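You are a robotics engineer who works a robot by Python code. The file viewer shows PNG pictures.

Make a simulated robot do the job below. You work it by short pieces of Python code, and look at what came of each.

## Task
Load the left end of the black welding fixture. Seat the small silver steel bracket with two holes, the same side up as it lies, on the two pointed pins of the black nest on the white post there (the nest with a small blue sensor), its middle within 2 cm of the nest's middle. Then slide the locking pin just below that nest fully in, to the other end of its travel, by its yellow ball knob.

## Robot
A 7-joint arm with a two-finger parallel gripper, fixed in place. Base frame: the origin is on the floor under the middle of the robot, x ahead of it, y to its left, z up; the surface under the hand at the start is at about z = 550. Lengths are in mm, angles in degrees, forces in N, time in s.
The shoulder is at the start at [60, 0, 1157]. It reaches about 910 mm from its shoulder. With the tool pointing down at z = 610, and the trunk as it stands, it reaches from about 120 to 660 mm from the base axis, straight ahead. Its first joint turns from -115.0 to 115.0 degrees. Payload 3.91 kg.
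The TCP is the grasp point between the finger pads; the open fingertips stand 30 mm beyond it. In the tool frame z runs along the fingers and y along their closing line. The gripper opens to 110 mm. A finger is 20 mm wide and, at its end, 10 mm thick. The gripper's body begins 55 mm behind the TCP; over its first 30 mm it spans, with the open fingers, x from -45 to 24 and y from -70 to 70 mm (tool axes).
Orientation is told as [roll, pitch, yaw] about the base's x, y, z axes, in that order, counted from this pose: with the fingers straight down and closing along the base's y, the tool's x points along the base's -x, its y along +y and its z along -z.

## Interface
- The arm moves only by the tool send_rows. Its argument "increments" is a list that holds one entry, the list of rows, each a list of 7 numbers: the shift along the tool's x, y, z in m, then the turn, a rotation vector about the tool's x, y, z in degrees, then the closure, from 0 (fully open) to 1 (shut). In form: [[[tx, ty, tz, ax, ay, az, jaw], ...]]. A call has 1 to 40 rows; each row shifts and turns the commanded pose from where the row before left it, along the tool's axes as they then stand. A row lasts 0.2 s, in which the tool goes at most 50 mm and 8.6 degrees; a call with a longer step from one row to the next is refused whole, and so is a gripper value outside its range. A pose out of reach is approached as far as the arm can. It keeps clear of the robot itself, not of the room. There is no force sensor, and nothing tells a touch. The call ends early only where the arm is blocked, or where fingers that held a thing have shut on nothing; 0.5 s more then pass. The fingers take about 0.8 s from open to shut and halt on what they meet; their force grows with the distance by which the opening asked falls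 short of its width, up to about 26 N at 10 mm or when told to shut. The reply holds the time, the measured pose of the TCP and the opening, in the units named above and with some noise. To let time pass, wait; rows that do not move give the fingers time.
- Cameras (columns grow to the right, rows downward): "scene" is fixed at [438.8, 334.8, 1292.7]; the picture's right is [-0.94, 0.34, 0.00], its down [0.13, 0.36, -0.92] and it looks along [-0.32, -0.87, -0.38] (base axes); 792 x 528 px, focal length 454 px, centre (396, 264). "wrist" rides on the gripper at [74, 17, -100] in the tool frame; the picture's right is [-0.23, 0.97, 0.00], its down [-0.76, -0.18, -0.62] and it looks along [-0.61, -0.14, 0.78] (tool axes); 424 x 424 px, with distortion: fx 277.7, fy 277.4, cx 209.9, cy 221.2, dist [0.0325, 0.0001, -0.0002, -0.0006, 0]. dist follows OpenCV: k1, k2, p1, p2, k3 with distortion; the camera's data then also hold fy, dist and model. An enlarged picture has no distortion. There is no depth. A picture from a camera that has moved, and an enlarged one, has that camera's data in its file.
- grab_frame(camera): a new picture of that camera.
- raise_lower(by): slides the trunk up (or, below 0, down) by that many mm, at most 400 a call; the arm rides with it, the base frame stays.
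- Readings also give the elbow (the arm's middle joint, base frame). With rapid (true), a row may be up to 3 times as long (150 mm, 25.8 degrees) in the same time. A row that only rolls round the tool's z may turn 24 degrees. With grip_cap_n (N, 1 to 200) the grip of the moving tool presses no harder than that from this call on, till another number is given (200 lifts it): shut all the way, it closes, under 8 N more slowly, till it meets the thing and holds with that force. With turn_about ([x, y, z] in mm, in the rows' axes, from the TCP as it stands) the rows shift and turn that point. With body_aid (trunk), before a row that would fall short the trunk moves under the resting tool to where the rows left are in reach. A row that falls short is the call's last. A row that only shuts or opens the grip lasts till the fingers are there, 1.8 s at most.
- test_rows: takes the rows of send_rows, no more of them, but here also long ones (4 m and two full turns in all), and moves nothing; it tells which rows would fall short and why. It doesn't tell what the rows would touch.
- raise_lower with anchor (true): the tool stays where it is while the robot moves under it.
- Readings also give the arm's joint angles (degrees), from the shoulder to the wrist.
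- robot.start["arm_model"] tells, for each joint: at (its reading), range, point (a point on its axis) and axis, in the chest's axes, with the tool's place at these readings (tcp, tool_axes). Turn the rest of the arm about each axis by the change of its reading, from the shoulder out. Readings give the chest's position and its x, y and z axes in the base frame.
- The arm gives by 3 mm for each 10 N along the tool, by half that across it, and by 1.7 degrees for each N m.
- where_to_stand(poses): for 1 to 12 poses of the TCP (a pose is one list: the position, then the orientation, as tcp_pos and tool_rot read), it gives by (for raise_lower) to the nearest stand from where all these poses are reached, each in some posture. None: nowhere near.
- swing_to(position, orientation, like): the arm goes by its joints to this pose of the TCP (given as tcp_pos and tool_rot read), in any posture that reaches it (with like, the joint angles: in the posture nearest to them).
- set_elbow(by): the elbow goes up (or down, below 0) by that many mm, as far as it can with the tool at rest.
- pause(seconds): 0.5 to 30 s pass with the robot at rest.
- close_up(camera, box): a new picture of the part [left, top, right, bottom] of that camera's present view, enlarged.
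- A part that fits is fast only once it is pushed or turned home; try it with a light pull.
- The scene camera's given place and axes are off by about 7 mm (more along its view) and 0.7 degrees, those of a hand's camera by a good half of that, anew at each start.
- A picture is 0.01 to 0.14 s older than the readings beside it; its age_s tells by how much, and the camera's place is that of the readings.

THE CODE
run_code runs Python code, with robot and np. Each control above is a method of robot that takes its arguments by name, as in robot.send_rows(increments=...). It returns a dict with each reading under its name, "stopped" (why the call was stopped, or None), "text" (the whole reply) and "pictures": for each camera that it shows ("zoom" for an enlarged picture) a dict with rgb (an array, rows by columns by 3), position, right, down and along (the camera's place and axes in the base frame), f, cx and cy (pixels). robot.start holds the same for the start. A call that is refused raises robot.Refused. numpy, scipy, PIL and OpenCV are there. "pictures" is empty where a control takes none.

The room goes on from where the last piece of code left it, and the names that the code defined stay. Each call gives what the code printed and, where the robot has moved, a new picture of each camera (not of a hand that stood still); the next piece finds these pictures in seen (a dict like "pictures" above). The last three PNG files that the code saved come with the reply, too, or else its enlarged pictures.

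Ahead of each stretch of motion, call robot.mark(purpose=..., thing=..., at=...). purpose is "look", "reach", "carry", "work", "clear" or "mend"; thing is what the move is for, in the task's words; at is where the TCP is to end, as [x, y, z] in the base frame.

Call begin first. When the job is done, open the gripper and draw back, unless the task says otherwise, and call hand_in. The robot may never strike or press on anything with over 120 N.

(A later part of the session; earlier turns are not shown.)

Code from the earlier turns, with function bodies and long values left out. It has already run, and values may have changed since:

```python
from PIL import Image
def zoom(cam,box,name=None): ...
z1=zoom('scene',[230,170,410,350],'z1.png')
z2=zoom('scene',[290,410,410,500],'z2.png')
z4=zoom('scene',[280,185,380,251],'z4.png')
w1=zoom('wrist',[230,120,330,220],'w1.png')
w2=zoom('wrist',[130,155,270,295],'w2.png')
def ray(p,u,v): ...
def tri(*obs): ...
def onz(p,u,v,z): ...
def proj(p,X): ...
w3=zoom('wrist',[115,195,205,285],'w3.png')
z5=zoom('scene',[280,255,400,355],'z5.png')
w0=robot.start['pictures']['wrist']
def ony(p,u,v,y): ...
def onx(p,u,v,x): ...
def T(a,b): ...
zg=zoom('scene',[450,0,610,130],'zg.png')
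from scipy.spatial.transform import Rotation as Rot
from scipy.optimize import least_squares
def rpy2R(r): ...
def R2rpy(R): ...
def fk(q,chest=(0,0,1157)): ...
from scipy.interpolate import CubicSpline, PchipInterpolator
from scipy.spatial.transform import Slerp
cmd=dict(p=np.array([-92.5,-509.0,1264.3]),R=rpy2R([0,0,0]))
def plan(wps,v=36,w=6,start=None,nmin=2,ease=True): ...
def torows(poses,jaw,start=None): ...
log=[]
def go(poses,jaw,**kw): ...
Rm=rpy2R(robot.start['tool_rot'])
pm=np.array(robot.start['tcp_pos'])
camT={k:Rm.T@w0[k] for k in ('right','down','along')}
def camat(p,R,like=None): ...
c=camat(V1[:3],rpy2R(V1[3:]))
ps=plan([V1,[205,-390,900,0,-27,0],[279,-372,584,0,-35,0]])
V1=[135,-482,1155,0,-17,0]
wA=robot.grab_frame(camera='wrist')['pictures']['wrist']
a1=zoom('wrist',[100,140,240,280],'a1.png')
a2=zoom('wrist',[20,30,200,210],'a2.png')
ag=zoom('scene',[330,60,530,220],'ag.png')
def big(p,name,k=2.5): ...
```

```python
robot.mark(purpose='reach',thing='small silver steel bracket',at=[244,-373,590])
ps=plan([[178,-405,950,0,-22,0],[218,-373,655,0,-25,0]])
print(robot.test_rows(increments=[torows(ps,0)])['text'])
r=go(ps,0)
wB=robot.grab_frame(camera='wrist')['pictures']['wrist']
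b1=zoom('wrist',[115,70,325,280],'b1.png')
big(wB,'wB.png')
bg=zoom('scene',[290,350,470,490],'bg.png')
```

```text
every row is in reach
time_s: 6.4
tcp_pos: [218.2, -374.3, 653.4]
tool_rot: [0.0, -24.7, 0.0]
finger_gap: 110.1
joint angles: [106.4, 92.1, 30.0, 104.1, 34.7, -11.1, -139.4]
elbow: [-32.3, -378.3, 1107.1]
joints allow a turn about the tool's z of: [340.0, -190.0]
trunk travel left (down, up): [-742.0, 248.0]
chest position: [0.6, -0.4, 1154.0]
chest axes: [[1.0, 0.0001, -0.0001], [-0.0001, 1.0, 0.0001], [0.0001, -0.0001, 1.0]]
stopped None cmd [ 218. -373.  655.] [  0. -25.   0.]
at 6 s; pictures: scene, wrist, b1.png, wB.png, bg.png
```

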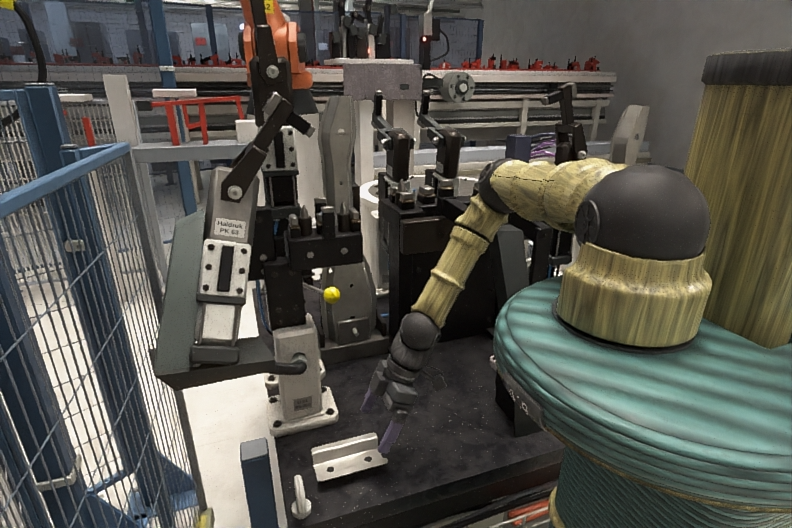

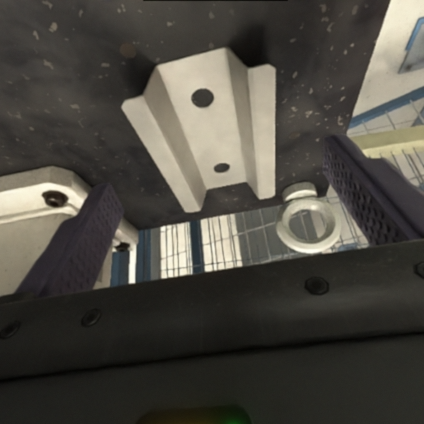

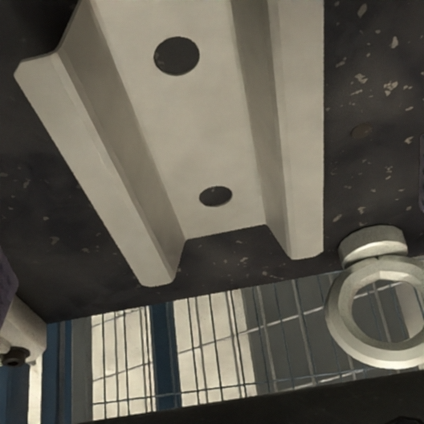

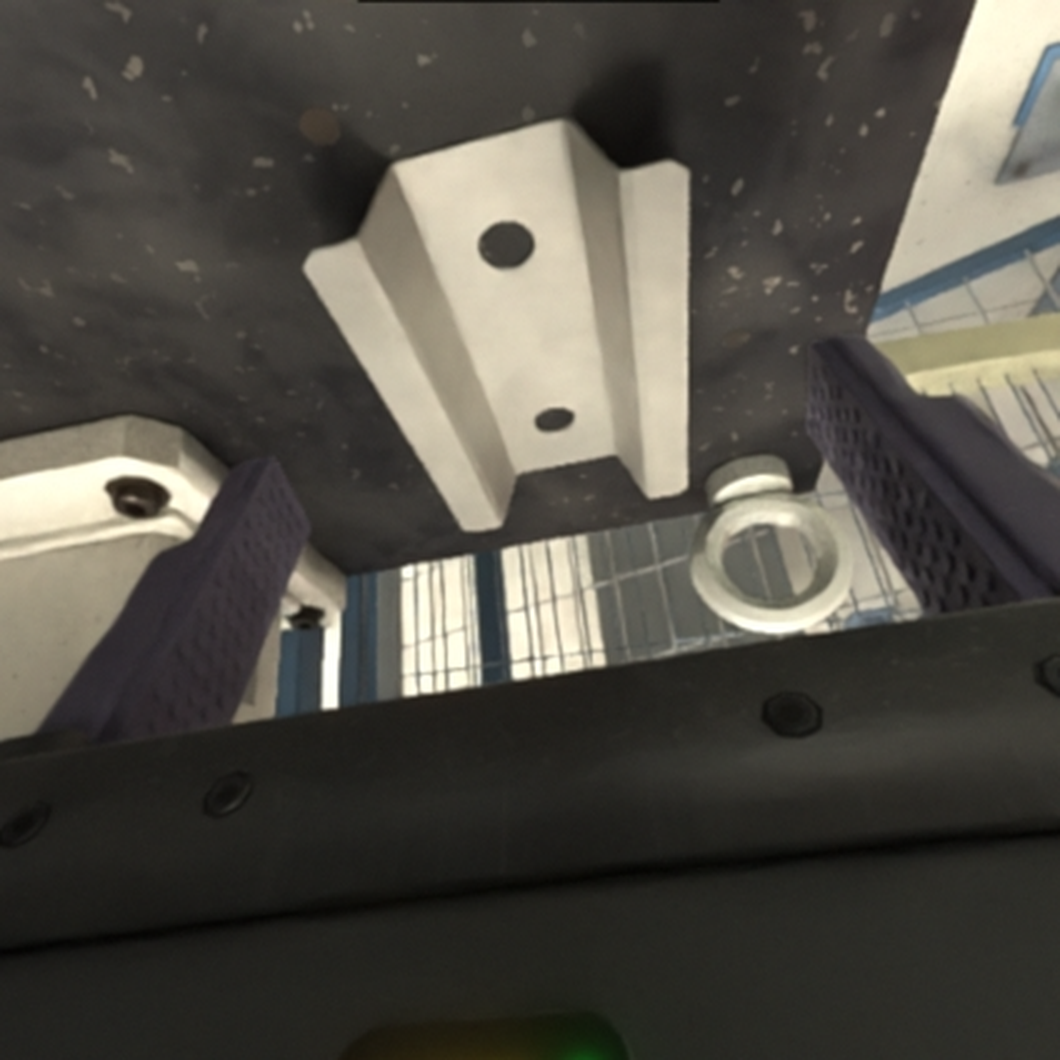

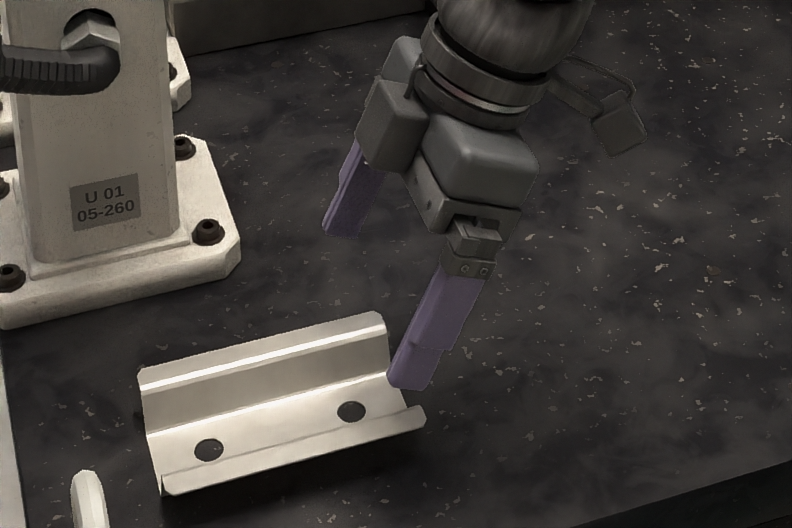

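```python
views={}
def addview(name,pic):
    # tool pose from the wrist picture's own camera data
    Rc=np.array([pic['right'],pic['down'],pic['along']]).T
    R=Rc@RcT.T;U,_,Vt=np.linalg.svd(R);R=U@Vt
    views[name]=(pic['position']-R@pcT,R)
# nominal mount, averaged
Ms=[];Ps=[]
for rr in [robot.start]+[l[2] for l in log]:
    pic=rr['pictures'].get('wrist')
    if pic is None: continue
    Rm=rpy2R(rr['tool_rot']);Ms.append(Rm.T@np.array([pic['right'],pic['down'],pic['along']]).T);Ps.append(Rm.T@(pic['position']-np.array(rr['tcp_pos'])))
print(np.round(Ps,1))
RcT=Rot.from_matrix(Ms).mean().as_matrix();pcT=np.array([74,17,-100.])
print(RcT.T)
addview('0',w0);addview('A',wA);addview('B',wB)
for k,(p,R) in views.items(): print(k,p.round(1),R2rpy(R).round(2))
obs=[('h1','S',z2,502.5,288),('h1','0',w1,198,130),('h1','B',b1,176,55.5),
('h2','S',z2,281,347.5),('h2','0',w1,206,224),('h2','A',wA,259,27),('h2','B',b1,215.5,196),
('knob','S',z1,430,367),('knob','0',w2,184,193),('knob','A',a2,217,148),
('lt','S',z5,265,98),('lt','0',w3,124,178),('lt','A',a2,43,217),
('p1','S',z4,501,136),('p1','A',a1,144.5,176.8),('p2','S',z4,188,162),('p2','A',a1,224.5,301),
('spot','S',z2,584,194),('spot','0',w1,146,87),('spot','B',wB,320/2.5-.3,127/2.5-.3),
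('bolt','S',bg,207,226),('bolt','0',w2,313,66),('bolt','A',a2,399,11),('bolt','B',wB,135/2.5-.3,506/2.5-.3)]
toolobs=[('0',zg,(0,62,30),355,443),('0',zg,(0,-57,30),222,431),('A',ag,(0,62,30),320,386),('A',ag,(0,-57,30),250,349),('B',bg,(0,63,30),408,388),('B',bg,(0,-56,30),340,236)]
fing=[((10,-55,30),110,183),((-10,-55,30),123.5,210.5),((10,55,30),324.5,137.5),((-10,55,30),322,170)]
dists=[('h1','h2',80),('p1','p2',80)]
cal=dict(S=np.zeros(6),W=np.zeros(6))
def fixS(pic,e=None):
    e=cal['S'] if e is None else e
    c=dict(pic);Q=Rot.from_rotvec(e[3:],degrees=True).as_matrix()
    for k in('right','down','along'): c[k]=Q@pic[k]
    c['position']=pic['position']+e[:3];return c
def camW(pic,p,R,e=None):
    e=cal['W'] if e is None else e
    c=dict(pic);M=R@Rot.from_rotvec(e[3:],degrees=True).as_matrix()@RcT
    c['right'],c['down'],c['along']=M.T;c['position']=p+R@(pcT+e[:3]);return c
def BA():
    names=sorted({o[0] for o in obs});vn=list(views)
    X0=[tri(*[(o[2],o[3],o[4]) for o in obs if o[0]==n])[0] for n in names]
    def un(x):
        V={}
        for i,v in enumerate(vn):
            e=x[12+6*i:18+6*i];V[v]=(views[v][0]+e[:3],Rot.from_rotvec(e[3:],degrees=True).as_matrix()@views[v][1])
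        return x[:6],x[6:12],V,dict(zip(names,x[12+6*len(vn):].reshape(-1,3)))
    def f(x):
        S,W,V,X=un(x)
        r=[S[:3]/6,S[3:]/.5,W[:3]/3,W[3:]/.3,x[12:12+6*len(vn)]/np.tile([.5,.5,.5,.12,.12,.12],len(vn))]
        for n,v,pic,a,b in obs:
            c=fixS(pic,S) if v=='S' else camW(pic,*V[v],W)
            r.append((proj(c,X[n])-(a,b))/pic['f']/(0.0006 if v=='S' else 0.0018))
        for v,pic,t,a,b in toolobs:
            r.append((proj(fixS(pic,S),V[v][0]+V[v][1]@t)-(a,b))/pic['f']/0.0013)
        for t,a,b in fing:
            r.append((proj(camW(w0,np.zeros(3),np.eye(3),W),t)-(a,b))/2.5)
        for a,b,d in dists: r.append([(np.linalg.norm(X[a]-X[b])-d)/1.])
        return np.concatenate(r)
    s=least_squares(f,np.r_[np.zeros(12+6*len(vn)),np.ravel(X0)])
    S,W,V,X=un(s.x);cal.update(S=S,W=W,V=V,X=X)
    print('cost',s.cost.round(1),'max',abs(s.fun).max().round(1),'S',S.round(2),'W',W.round(2))
    for n in names: print(n,X[n].round(1))
BA()
cB=camW(wB,*cal['V']['B'])
for t,a,b in fing: print(proj(camW(w0,np.zeros(3),np.eye(3)),t).round(1),a,b)
print('flange',tri((fixS(z2),173,222),(cB,465/2.5,530/2.5)),tri((fixS(z2),541,132),(cB,305/2.5,262/2.5)),tri((fixS(z2),618,308),(cB,686/2.5,165/2.5)),tri((fixS(z2),223,417),(cB,686/2.5,492/2.5)))
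```

```text
[[  73.    16.5 -100.8]]
[[-0.22659703  0.97398776  0.00127747]
 [-0.76129775 -0.17629657 -0.62397536]
 [-0.60751915 -0.1423635   0.78144297]]
0 [ -92.  -508.9 1264.8] [ 0.1  0.  -0. ]
A [ 135.3 -482.  1155. ] [  0.11 -16.92  -0.14]
B [ 219.7 -372.   652.8] [ 1.000e-01 -2.472e+01 -1.000e-02]
cost 7.7 max 1.3 S [-2.43 -7.55 -3.26 -0.11  0.12  0.13] W [-1.31 -2.68 -0.2  -0.07 -0.11  0.07]
bolt [ 291.3 -521.8  574.7]
h1 [ 243.6 -375.   549.9]
h2 [ 323.7 -375.2  550.1]
knob [ 248.7 -640.3  809.6]
lt [ 262.5 -779.3  811.1]
p1 [ 229.4 -560.  1055. ]
p2 [ 309.5 -560.4 1055.2]
spot [ 201.9 -408.8  549.1]
[110.5 181.3] 110 183
[126.  210.5] 123.5 210.5
[322.3 135.6] 324.5 137.5
[321.5 171.9] 322 170
flange (array([ 351.4, -420. ,  574.4]), [0.2, 0.2]) (array([ 215.2, -418.3,  574.6]), [0.2, 0.2]) (array([ 215.4, -330.2,  574.2]), [0.4, 0.4]) (array([ 351.6, -330.4,  575.4]), [0.6, 0.6])
at 6 s; pictures: none, as the robot has not moved
```

```python
robot.mark(purpose='reach',thing='small silver steel bracket',at=[245,-375,590])
ps=plan([[245,-374.8,590,0,-25,-0.2]],v=20)
ps2=ps+[ps[-1]]*2
r=go(ps2,[0]*(len(ps)+1)+[1])
wC=robot.grab_frame(camera='wrist')['pictures']['wrist']
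c1=zoom('wrist',[110,70,320,280],'c1.png')
cg=zoom('scene',[290,390,440,500],'cg.png')
```

```text
time_s: 9.0
tcp_pos: [245.7, -375.7, 589.4]
tool_rot: [0.0, -25.2, 0.1]
finger_gap: 89.5
joint angles: [101.7, 100.9, 29.5, 92.5, 32.5, -9.0, -137.7]
elbow: [0.0, -368.3, 1046.4]
joints allow a turn about the tool's z of: [350.0, -190.0]
trunk travel left (down, up): [-742.0, 248.0]
chest position: [0.5, -0.4, 1153.9]
chest axes: [[1.0, 0.0001, 0.0], [-0.0001, 1.0, 0.0], [0.0, 0.0, 1.0]]
stopped None cmd [ 245.  -374.8  590. ] [  0.  -25.   -0.2]
at 9 s; pictures: scene, wrist, c1.png, cg.png
```

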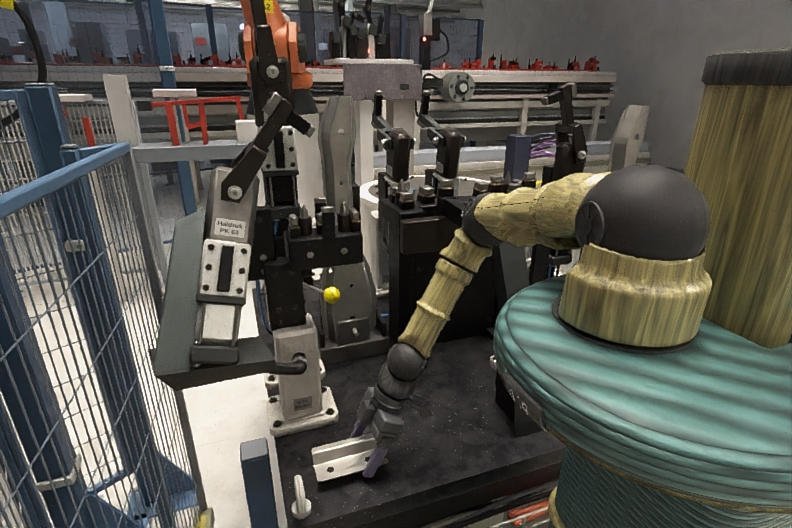

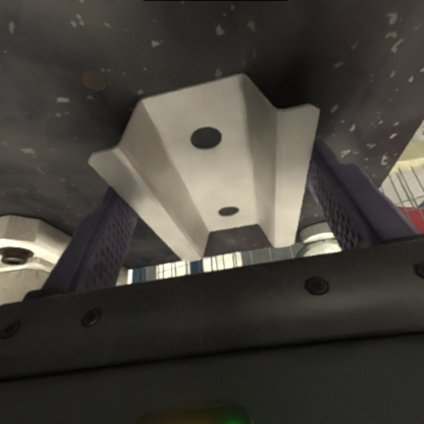

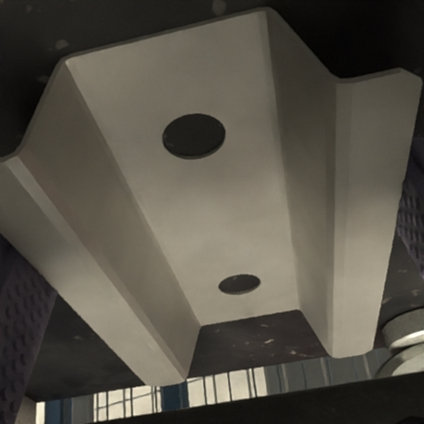

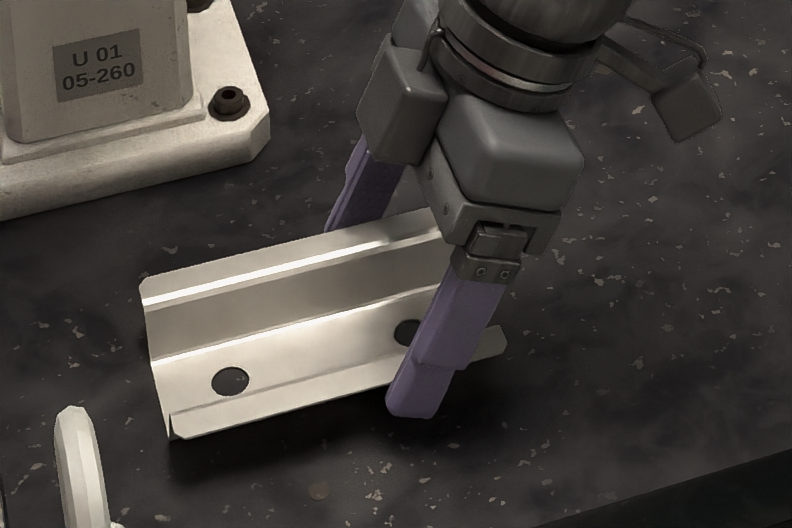

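```python
addview('C',wC)
cC=camW(c1,*views['C'])
print(onz(cC,193.5,136.5,550).round(1),onz(cC,239.5,284,550).round(1))
robot.mark(purpose='carry',thing='small silver steel bracket',at=[231,-560,1071])
full=plan([[240,-377,680,0,-25,-.2],[222,-400,1000,0,-25,-.2],[222,-440,1108,0,-25,-.2],[226,-500,1120,0,-25,-.2],[231,-560,1112,0,-25,-.2],[231,-560,1070,0,-25,-.2]])
print(robot.test_rows(increments=[torows(full,1)])['text'])
r=go(plan([[240,-377,680,0,-25,-.2]],v=25),1)
d1=zoom('wrist',[110,70,320,280],'d1.png')
dg=zoom('scene',[290,350,440,470],'dg.png')
```

```text
[ 244.8 -373.9  550. ] [ 326.1 -374.1  550. ]
every row is in reach
time_s: 10.6
tcp_pos: [240.1, -377.4, 678.8]
tool_rot: [-0.1, -25.0, 0.1]
finger_gap: 89.5
joint angles: [103.6, 89.0, 31.1, 105.9, 35.5, -11.4, -136.2]
elbow: [-10.0, -385.9, 1132.1]
joints allow a turn about the tool's z of: [340.0, -200.0]
trunk travel left (down, up): [-742.0, 248.0]
chest position: [-0.1, -0.4, 1156.3]
chest axes: [[1.0, 0.0001, 0.0], [-0.0001, 1.0, 0.0001], [0.0, -0.0001, 1.0]]
stopped None cmd [ 240. -377.  680.] [ -0.  -25.   -0.2]
at 11 s; pictures: scene, wrist, d1.png, dg.png
```

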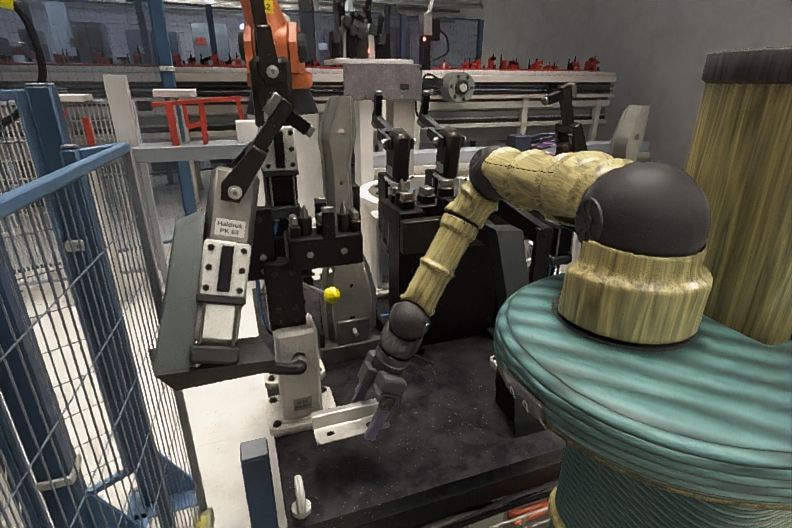

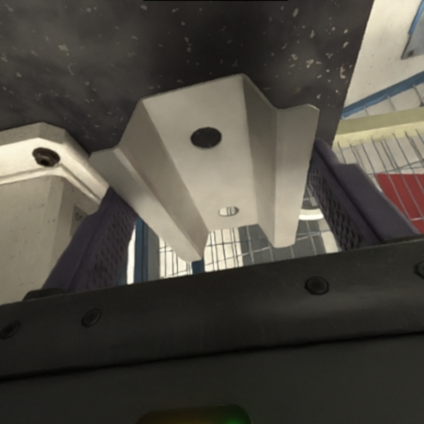

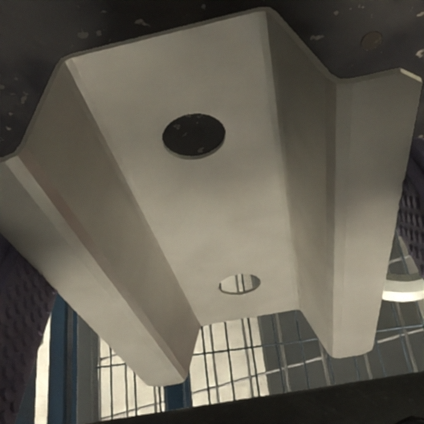

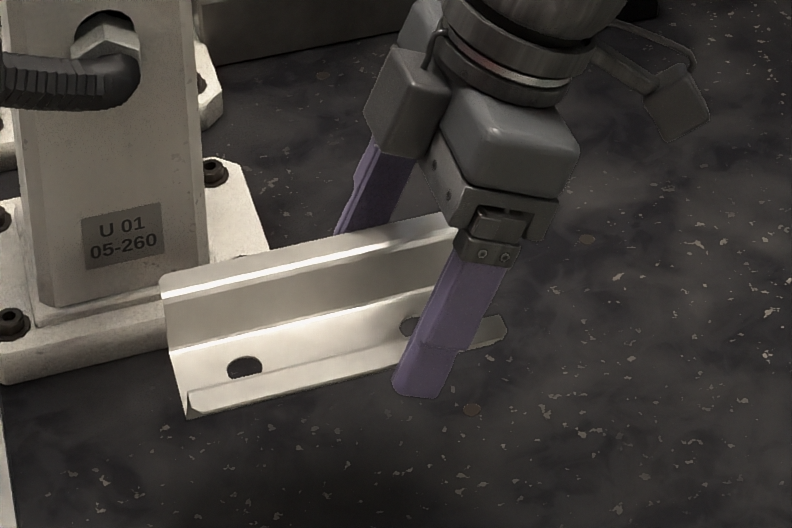

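```python
ps=plan([[224,-398,990,0,-25,-.2],[223,-435,1104,0,-25,-.2],[226,-495,1121,0,-25,-.2],[231,-560,1113,0,-25,-.3]],v=32)
r=go(ps,1)
wD=robot.grab_frame(camera='wrist')['pictures']['wrist']
e0=zoom('wrist',[90,0,300,210],'e0.png')
e1=zoom('wrist',[110,70,320,280],'e1.png')
eg=zoom('scene',[260,110,440,250],'eg.png')
```

```text
time_s: 15.1
tcp_pos: [231.9, -560.0, 1110.6]
tool_rot: [0.2, -24.8, -0.4]
finger_gap: 89.5
joint angles: [83.4, 40.5, 3.2, 81.0, 26.9, 57.5, -95.0]
elbow: [94.9, -277.2, 1427.6]
joints allow a turn about the tool's z of: [290.0, -110.0]
trunk travel left (down, up): [-742.0, 248.0]
chest position: [-0.1, -0.1, 1156.8]
chest axes: [[1.0, 0.0001, -0.0001], [-0.0001, 1.0, -0.0001], [0.0001, 0.0001, 1.0]]
stopped None cmd [ 231. -560. 1113.] [  0.  -25.   -0.3]
at 15 s; pictures: scene, wrist, e0.png, e1.png, eg.png
```

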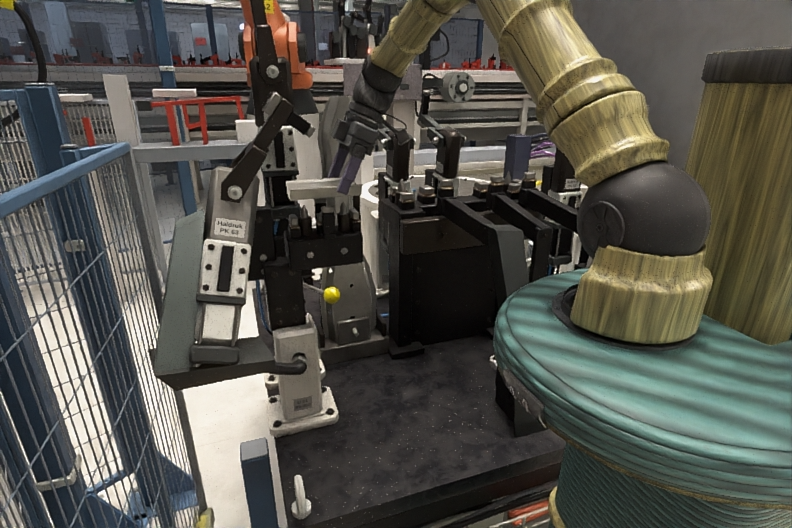

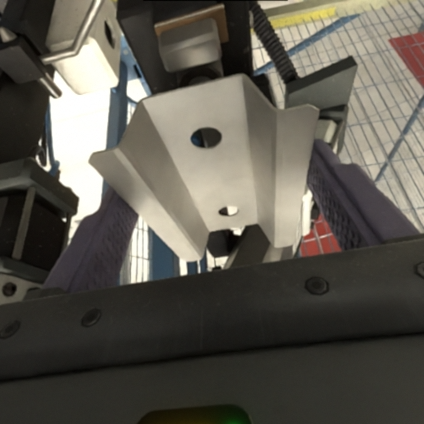

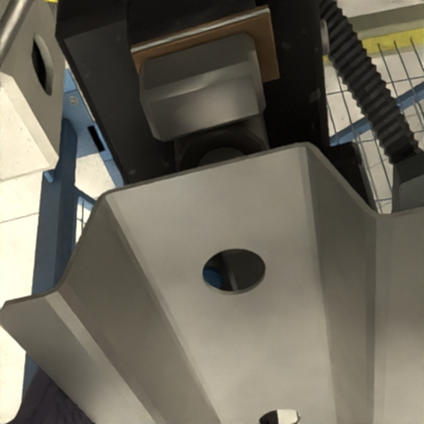

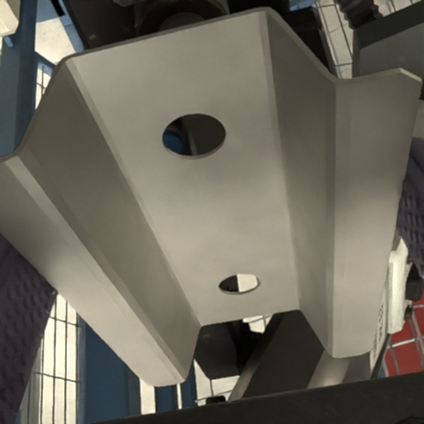

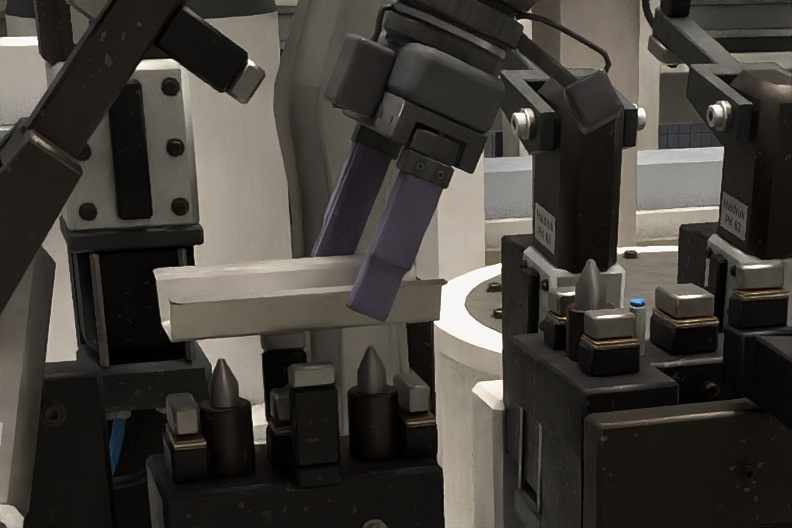

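```python
addview('D',wD)
pD,RD=views['D'];print(pD.round(1),R2rpy(RD).round(2))
pC,RC=views['C']
H=[RC.T@(onz(cC,193.5,136.5,550.5)-pC),RC.T@(onz(cC,239.5,284,550.5)-pC)]
print('holes now',[(pD+RD@h).round(1) for h in H])
ce0=camW(e0,pD,RD)
print('rest far edge',onz(ce0,158,140,1030).round(1),onz(ce0,262,111,1030).round(1))
print('collar near pt',onz(ce0,215,129,1030).round(1),'pin base near',onz(ce0,217,148,1030).round(1))
e2=zoom('scene',[275,165,375,235])
from PIL import ImageDraw
def overlay(c,pic,lines,name,k=1):
    im=Image.fromarray(pic['rgb']);im=im.resize((im.width*k,im.height*k),Image.LANCZOS).point(lambda v:255*(v/255)**.65);d=ImageDraw.Draw(im)
    for L,col in lines: d.line([tuple((proj(c,X)+.5)*k-.5) for X in L],fill=col)
    im.save(name)
def circ(c,r): return [np.array(c)+[r*np.cos(t),r*np.sin(t),0] for t in np.linspace(0,6.284,40)]
X=cal['X'];h=[pD+RD@x for x in H];m=(h[0]+h[1])/2;ex=(h[1]-h[0])/np.linalg.norm(h[1]-h[0]);ey=np.cross([0,0,1],ex);ez=np.cross(ex,ey)
L=[(circ([*X[n][:2],1030],rr),'lime') for n in('p1','p2') for rr in(8,13.5)]+[(circ(X[n],1),'lime') for n in('p1','p2')]
L+=[([x,x-[0,0,40]],'red') for x in h]+[([m+ex*a+ey*b+ez*25 for a,b in[(-70,-45),(70,-45),(70,45),(-70,45),(-70,-45)]],'red'),([m+ex*a+ey*b for a,b in[(-70,-24),(70,-24),(70,24),(-70,24),(-70,-24)]],'red')]
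overlay(ce0,e0,L,'o1.png',2);overlay(fixS(e2),e2,L,'o2.png')
```

```text
[ 230.3 -558.  1112.9] [  0.28 -24.73  -0.54]
holes now [array([ 228.4, -558.1, 1071.7]), array([ 309.2, -559. , 1071.4])]
rest far edge [ 217.1 -572.6 1030. ] [ 217.1 -543.7 1030. ]
collar near pt [ 218.4 -556.9 1030. ] pin base near [ 224.  -557.8 1030. ]
at 15 s; pictures: o1.png, o2.png
```

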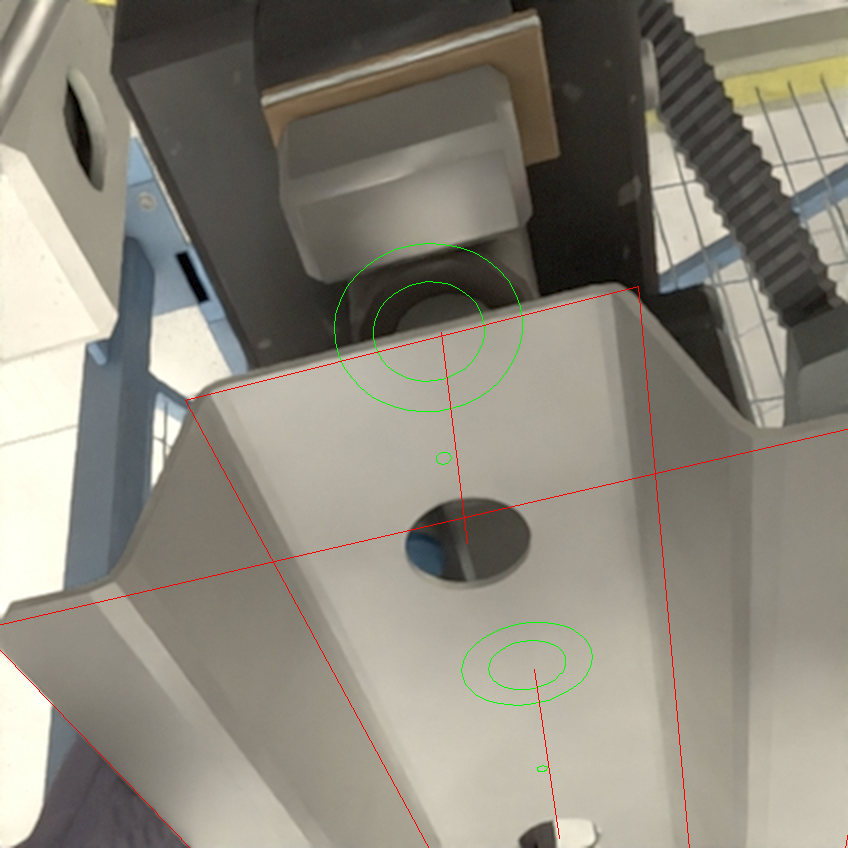

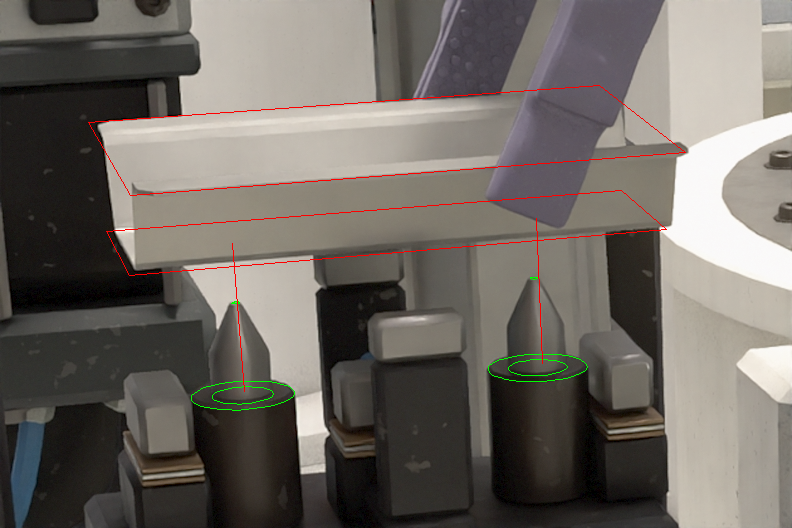

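```python
robot.mark(purpose='carry',thing='small silver steel bracket',at=[233,-560,1075])
r=go(plan([[233,-560,1088,0,-25,-.2]],v=10),1)
f1=zoom('wrist',[160,100,290,230]);big(f1,'f1.png',2)
f2=zoom('scene',[275,175,375,245],'f2.png')
```

```text
time_s: 16.5
tcp_pos: [232.5, -559.3, 1085.9]
tool_rot: [0.3, -24.9, -0.4]
finger_gap: 89.5
joint angles: [83.5, 42.3, 3.7, 82.4, 27.4, 54.4, -96.4]
elbow: [94.5, -290.1, 1419.5]
joints allow a turn about the tool's z of: [290.0, -110.0]
trunk travel left (down, up): [-742.0, 248.0]
chest position: [-0.0, -0.5, 1156.8]
chest axes: [[1.0, 0.0001, -0.0002], [-0.0001, 1.0, 0.0003], [0.0002, -0.0003, 1.0]]
stopped None cmd [ 233. -560. 1088.] [ -0.  -25.   -0.2]
at 16 s; pictures: scene, wrist, f1.png, f2.png
```

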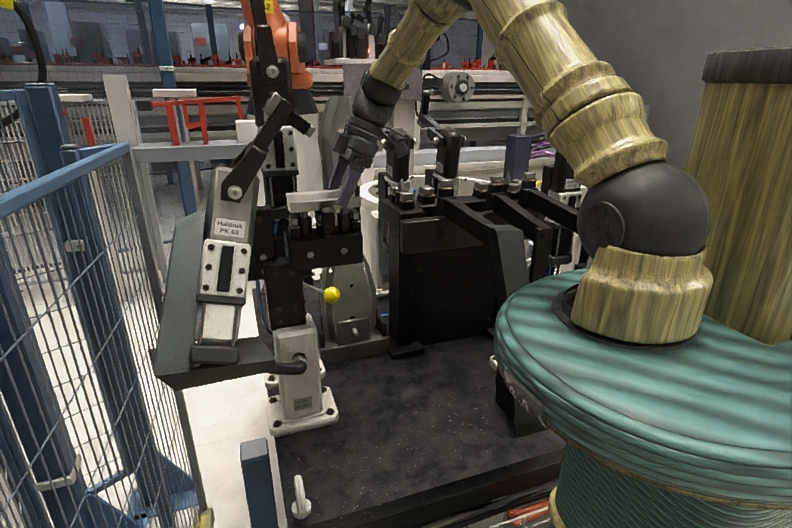

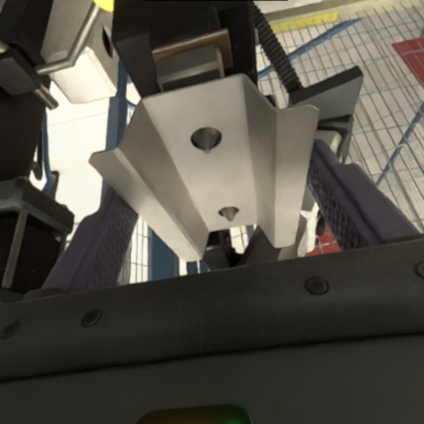

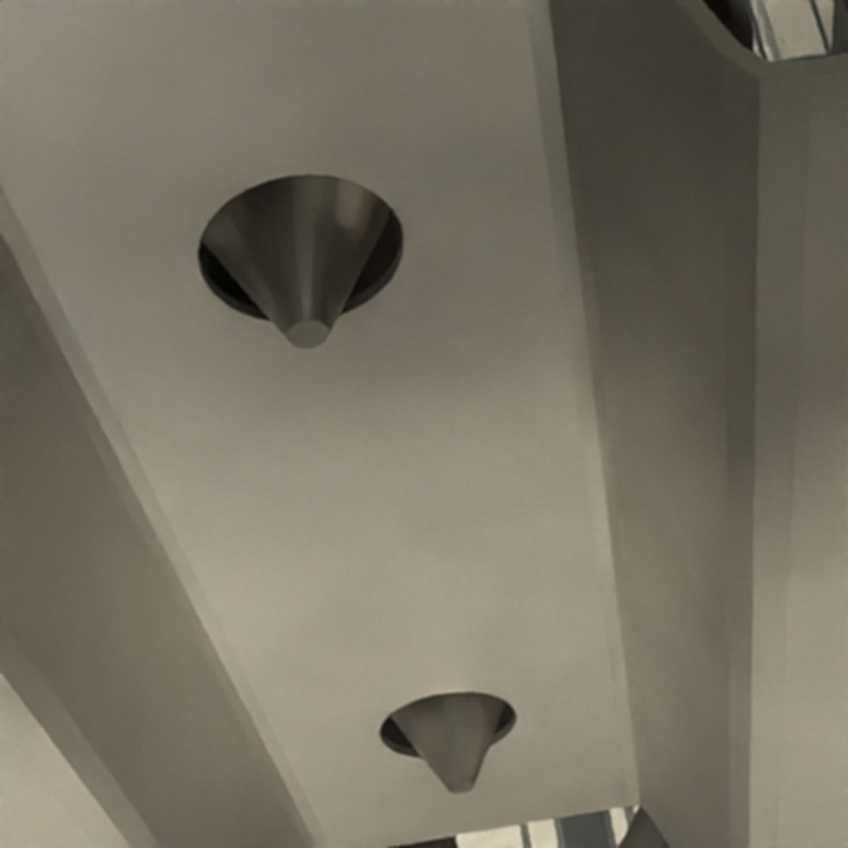

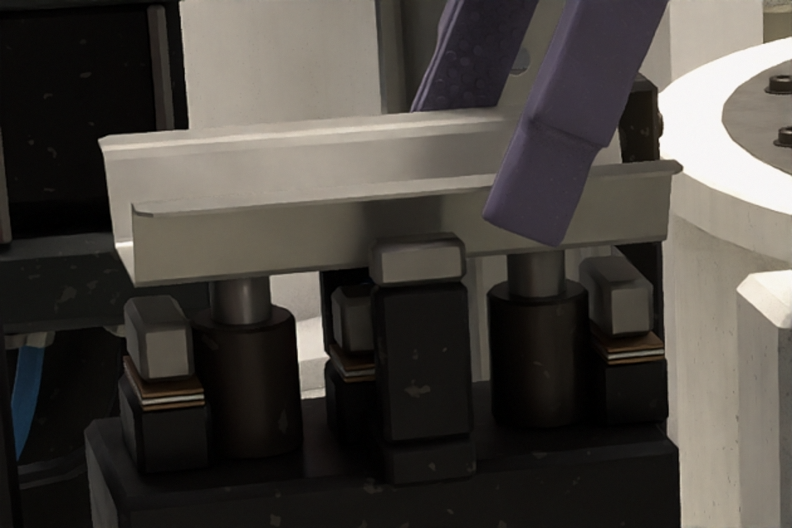

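```python
r=go(plan([[233,-560.2,1073,0,-25,-.2]],v=7),1)
g1=zoom('wrist',[150,100,300,250]);big(g1,'g1.png',2)
g2=zoom('scene',[275,175,375,245],'g2.png')
```

```text
time_s: 17.6
tcp_pos: [233.3, -560.1, 1074.5]
tool_rot: [0.0, -25.1, 0.1]
finger_gap: 89.5
joint angles: [83.8, 43.3, 4.2, 82.9, 27.7, 53.1, -97.6]
elbow: [97.2, -289.1, 1413.1]
joints allow a turn about the tool's z of: [290.0, -110.0]
trunk travel left (down, up): [-742.0, 248.0]
chest position: [-0.1, 0.3, 1157.3]
chest axes: [[1.0, 0.0001, -0.0001], [-0.0001, 1.0, -0.0006], [0.0001, 0.0006, 1.0]]
stopped None cmd [ 233.  -560.2 1073. ] [ -0.  -25.   -0.2]
at 18 s; pictures: scene, wrist, g1.png, g2.png
```

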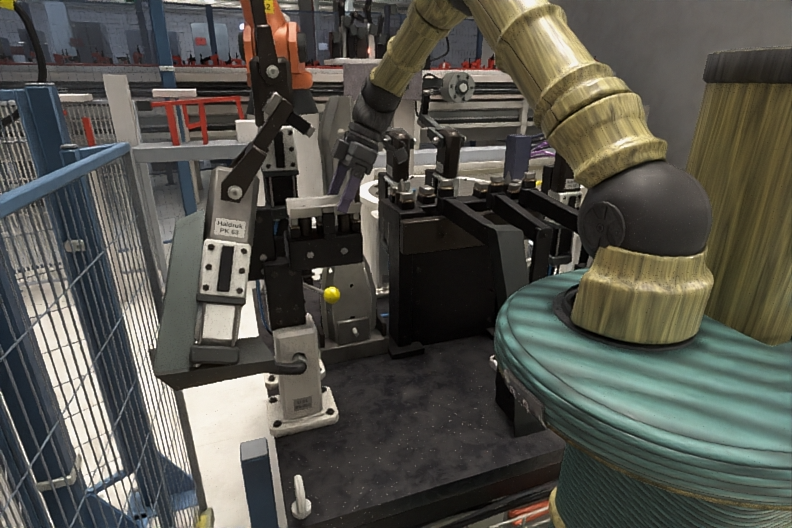

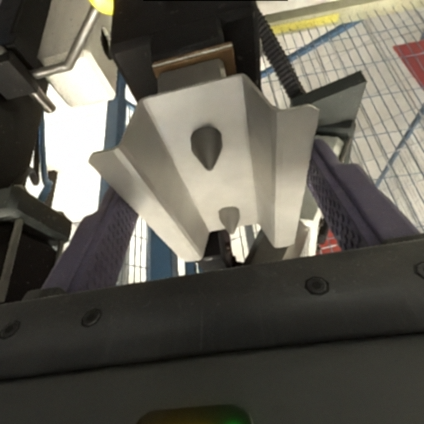

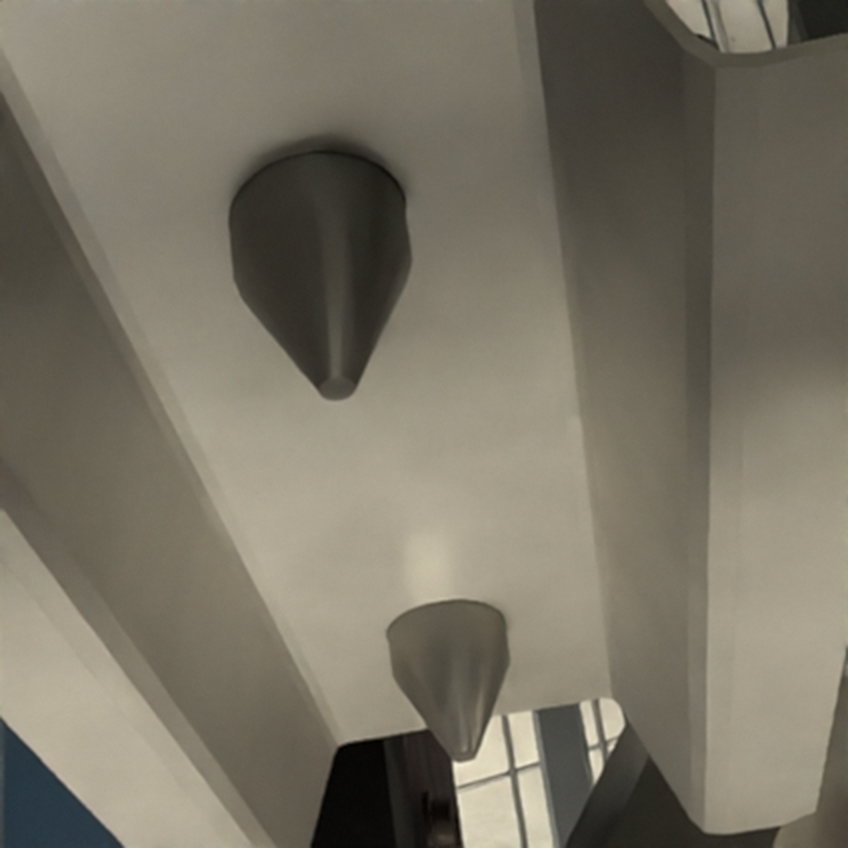

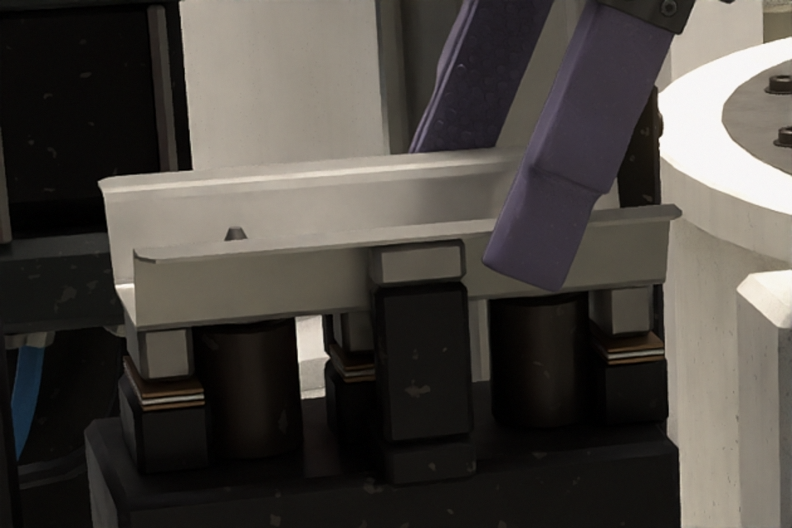

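```python
wE=robot.grab_frame(camera='wrist')['pictures']['wrist'];addview('E',wE)
h1=zoom('wrist',[0,0,130,130]);
def bright(p,name,k=2):
    im=Image.fromarray(p['rgb']);im.resize((int(im.width*k),int(im.height*k)),Image.LANCZOS).point(lambda v:255*(v/255)**.6).save(name)
bright(h1,'h1.png')
h2=zoom('scene',[255,255,375,345]);bright(h2,'h2.png',1.3)
h3=zoom('scene',[350,170,600,370]);bright(h3,'h3.png',1.3)
c0=lambda p:camW(p,*cal['V']['0']);cA=lambda p:camW(p,*cal['V']['A'])
print('white rear top',tri((fixS(z5),243,318),(c0(w2),238,222)))
print('white front top',tri((fixS(z5),277,408),(c0(w2),331,206)))
print('bend',tri((c0(w3),248,214),(cA(a2),154,245),(fixS(z5),203,155)))
print('root',tri((c0(w3),175,225),(cA(a2),100,258)))
print('tail',tri((c0(w3),177,290),(cA(a2),121,309)))
print('black post',[ony(fixS(z5),*uv,-535) for uv in[(193,85),(214,360),(32,395)]])
for uv in[(340,440),(565,245),(310,370),(545,160),(680,205)]: print('beam',onz(c0(w0),uv[0]/3,uv[1]/3,980).round())
```

```text
white rear top (array([ 307.5, -606.8,  785.3]), [2.4, 2.4])
white front top (array([ 308. , -522.7,  786.9]), [1.6, 1.6])
bend (array([ 303.2, -719.5,  812.5]), [0.5, 0.3, 0.8])
root (array([ 303. , -763.8,  812.2]), [0.3, 0.3])
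tail (array([ 353.1, -781. ,  811.5]), [0.7, 0.7])
black post [array([ 327.8, -535. ,  925.9]), array([ 328.7, -535. ,  805.4]), array([ 400.3, -535. ,  803.4])]
beam [ -32. -669.  980.]
beam [ -90. -539.  980.]
beam [ -66. -667.  980.]
beam [-121. -538.  980.]
beam [ -94. -489.  980.]
at 18 s; pictures: h1.png, h2.png, h3.png
```

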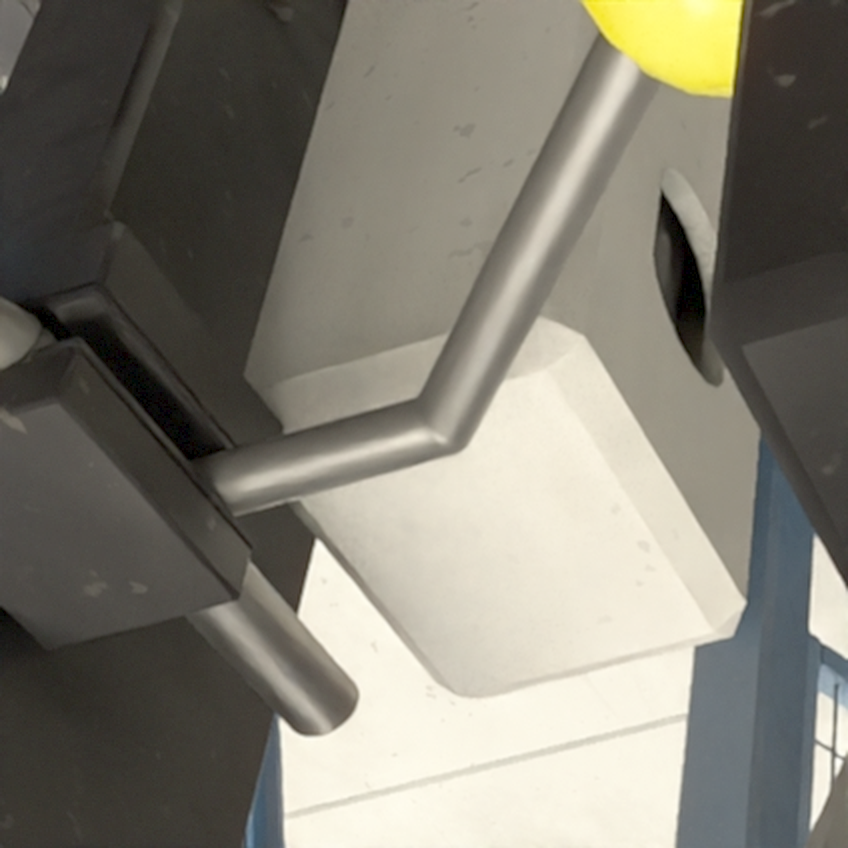

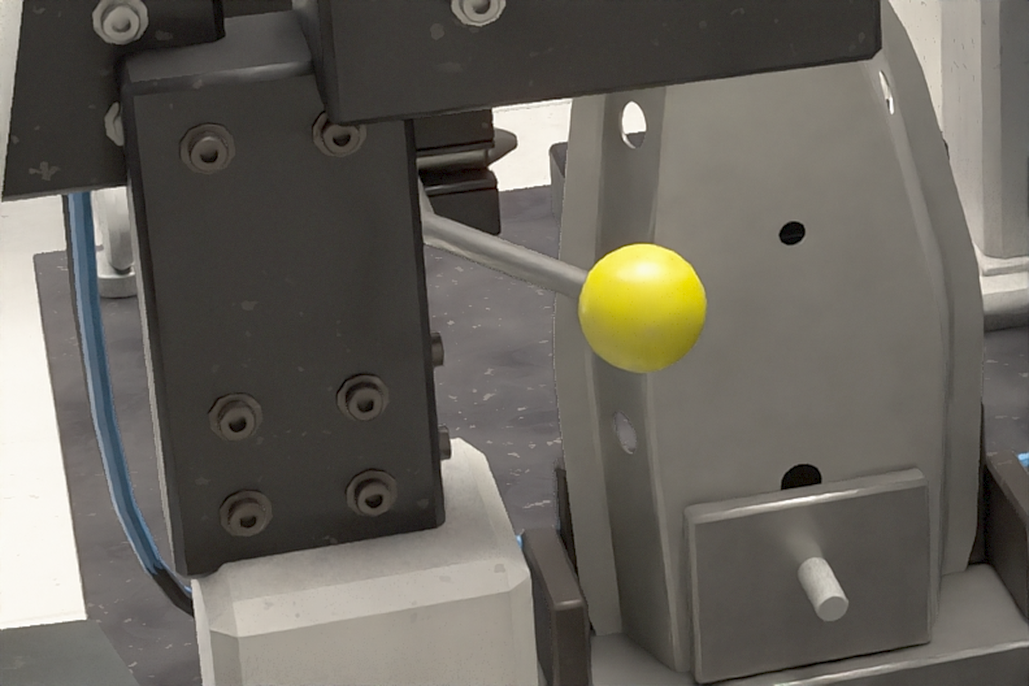

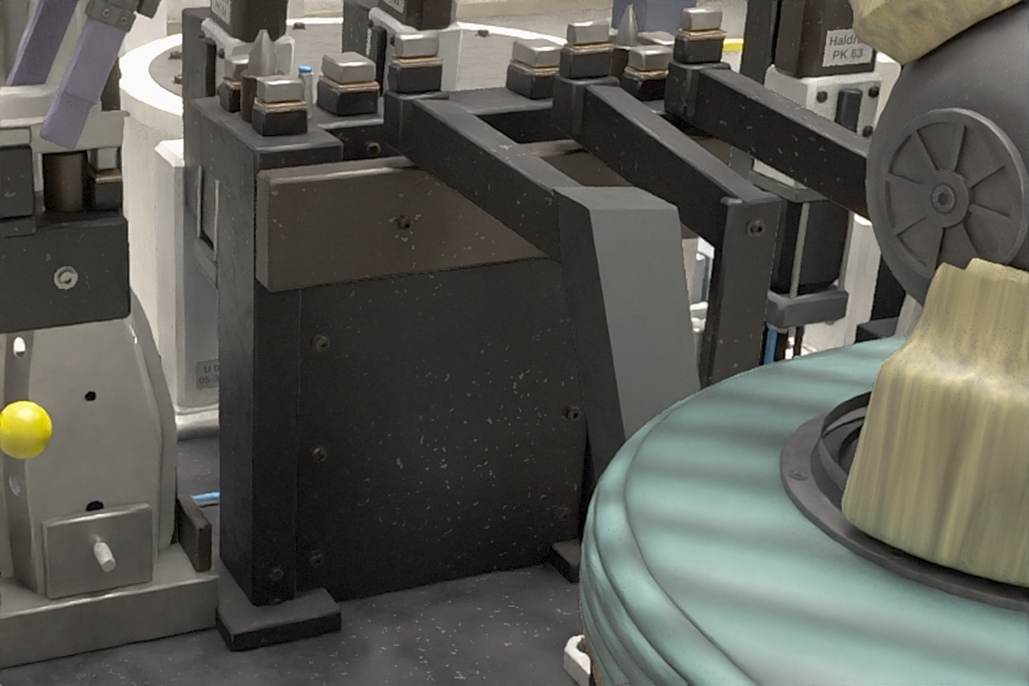

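```python
boxes={'nest':((198,-596,928),(345,-522,995)),'brk':((198,-606,995),(342,-512,1061)),'wpost':((306,-610,550),(410,-515,805)),'bpost':((318,-595,805),(402,-530,930)),
'pillar':((85,-800,620),(246,-745,1255)),'pbase':((70,-800,550),(265,-700,680)),'big':((-400,-830,550),(66,-672,1010)),'gpost':((-160,-545,550),(-88,-400,985)),
'beam1':((-120,-600,925),(-60,-540,985)),'beam2':((-90,-680,925),(-28,-600,1020)),'post2':((285,-800,550),(380,-690,790)),'clamp':((276,-575,1182),(350,-545,1270))}
def hand_pts(jw=35):
    P=[((x,y,z),0) for x in(-50,-10,32) for y in(-70,-35,0,35,70) for z in(-125,-90,-50)]
    P+=[((0,0,z),47) for z in(-130,-150,-170,-190,-205)]+[((88,17,-112),27)]
    P+=[((0,s*(jw+7),z),11) for s in(-1,1) for z in(-40,-20,0,20)]
    return np.array([p for p,_ in P],float),np.array([r for _,r in P],float)
def elbow_up(w,sh=np.array([60,0,1157.]),L1=390,L2=313):
    d=w-sh;D=np.linalg.norm(d);u=d/D;a=(L1**2-L2**2+D*D)/(2*D);up=np.array([0,0,1.])-u*u[2];up/=np.linalg.norm(up)
    return sh+u*a+up*np.sqrt(max(0,L1**2-a*a)),D
def clear(p,R,jw=35,skip=()):
    P,r=hand_pts(jw);Wp=p+P@R.T;w=p-205*R[:,2];e,D=elbow_up(w)
    Wp=np.r_[Wp,np.linspace(w,e,10)];r=np.r_[r,[50]*10]
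    o={n:float((np.linalg.norm(np.maximum(0,np.maximum(np.array(lo)-Wp,Wp-np.array(hi))),axis=1)-r).min()) for n,(lo,hi) in boxes.items() if n not in skip}
    n=min(o,key=o.get);return round(o[n]),n,round(D)
K=cal['X']['knob']
for pit in(-45,-55,-65,-75):
    for yaw in(-20,-30,-40,-50,-60):
        R=rpy2R([0,pit,yaw]);print(pit,yaw,clear(K-70*R[:,2],R),clear(K,R),clear(K-[50,0,0],R))
for pit,yaw in[(-55,-35),(-60,-40),(-65,-45),(-75,-50)]:
    R=rpy2R([0,pit,yaw]);pre=K-80*R[:,2]
    ps=plan([[205,-558,1110,0,-27,0],[135,-535,1085,0,-33,-10],[125,-530,960,0,-45,-25],[*pre,0,pit,yaw],[*K,0,pit,yaw],[*(K-[50,0,0]),0,pit,yaw]])
    print(pit,yaw,len(ps),robot.test_rows(increments=[torows(ps,1)])['text'])
    print([clear(p,R)[:2] for p,R in ps])
```

```text
-45 -20 (0, 'nest', 594) (-1, 'nest', 627) (6, 'big', 624)
-45 -30 (0, 'nest', 565) (-8, 'nest', 606) (10, 'nest', 603)
-45 -40 (0, 'nest', 539) (-14, 'nest', 589) (0, 'nest', 584)
-45 -50 (-7, 'nest', 519) (-26, 'nest', 575) (0, 'nest', 568)
-45 -60 (-27, 'nest', 504) (-38, 'nest', 565) (0, 'nest', 557)
-55 -20 (9, 'nest', 595) (6, 'nest', 627) (7, 'big', 627)
-55 -30 (3, 'nest', 561) (6, 'nest', 603) (24, 'big', 602)
-55 -40 (1, 'nest', 531) (6, 'nest', 583) (12, 'nest', 580)
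-55 -50 (0, 'nest', 507) (-4, 'nest', 567) (6, 'nest', 562)
-55 -60 (-8, 'nest', 490) (-19, 'nest', 556) (6, 'nest', 548)
-65 -20 (12, 'beam2', 603) (15, 'wpost', 633) (7, 'big', 634)
-65 -30 (22, 'nest', 566) (10, 'wpost', 607) (24, 'big', 607)
-65 -40 (16, 'nest', 533) (8, 'wpost', 584) (32, 'nest', 583)
-65 -50 (6, 'nest', 506) (11, 'wpost', 566) (21, 'nest', 562)
-65 -60 (9, 'nest', 488) (9, 'nest', 554) (20, 'nest', 548)
-75 -20 (13, 'beam1', 618) (14, 'wpost', 644) (6, 'big', 646)
-75 -30 (39, 'nest', 579) (9, 'wpost', 616) (24, 'big', 617)
-75 -40 (39, 'nest', 545) (8, 'wpost', 593) (40, 'big', 592)
-75 -50 (34, 'nest', 517) (11, 'wpost', 574) (42, 'nest', 571)
-75 -60 (35, 'nest', 498) (12, 'wpost', 561) (39, 'nest', 555)
-55 -35 17 every row is in reach
[(-3, 'brk'), (17, 'brk'), (18, 'brk'), (32, 'brk'), (38, 'brk'), (38, 'brk'), (38, 'brk'), (38, 'nest'), (29, 'nest'), (26, 'nest'), (10, 'nest'), (0, 'nest'), (0, 'nest'), (1, 'nest'), (6, 'nest'), (6, 'nest'), (20, 'nest')]
-60 -40 17 every row is in reach
[(-3, 'brk'), (17, 'brk'), (17, 'brk'), (32, 'brk'), (38, 'brk'), (38, 'brk'), (38, 'brk'), (38, 'nest'), (29, 'nest'), (28, 'nest'), (17, 'nest'), (4, 'nest'), (6, 'nest'), (9, 'nest'), (13, 'nest'), (13, 'nest'), (22, 'nest')]
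-65 -45 18 every row is in reach
[(-4, 'brk'), (17, 'brk'), (18, 'brk'), (30, 'brk'), (38, 'brk'), (38, 'brk'), (37, 'brk'), (39, 'nest'), (32, 'nest'), (27, 'nest'), (33, 'nest'), (15, 'nest'), (14, 'nest'), (16, 'nest'), (11, 'wpost'), (14, 'wpost'), (20, 'nest'), (25, 'nest')]
-75 -50 20 every row is in reach
[(-4, 'brk'), (17, 'brk'), (18, 'brk'), (30, 'brk'), (37, 'brk'), (38, 'brk'), (37, 'brk'), (39, 'nest'), (34, 'nest'), (30, 'nest'), (36, 'nest'), (42, 'nest'), (28, 'nest'), (22, 'nest'), (34, 'nest'), (33, 'wpost'), (10, 'wpost'), (15, 'wpost'), (38, 'wpost'), (42, 'nest')]
at 18 s; pictures: scene, wrist
```

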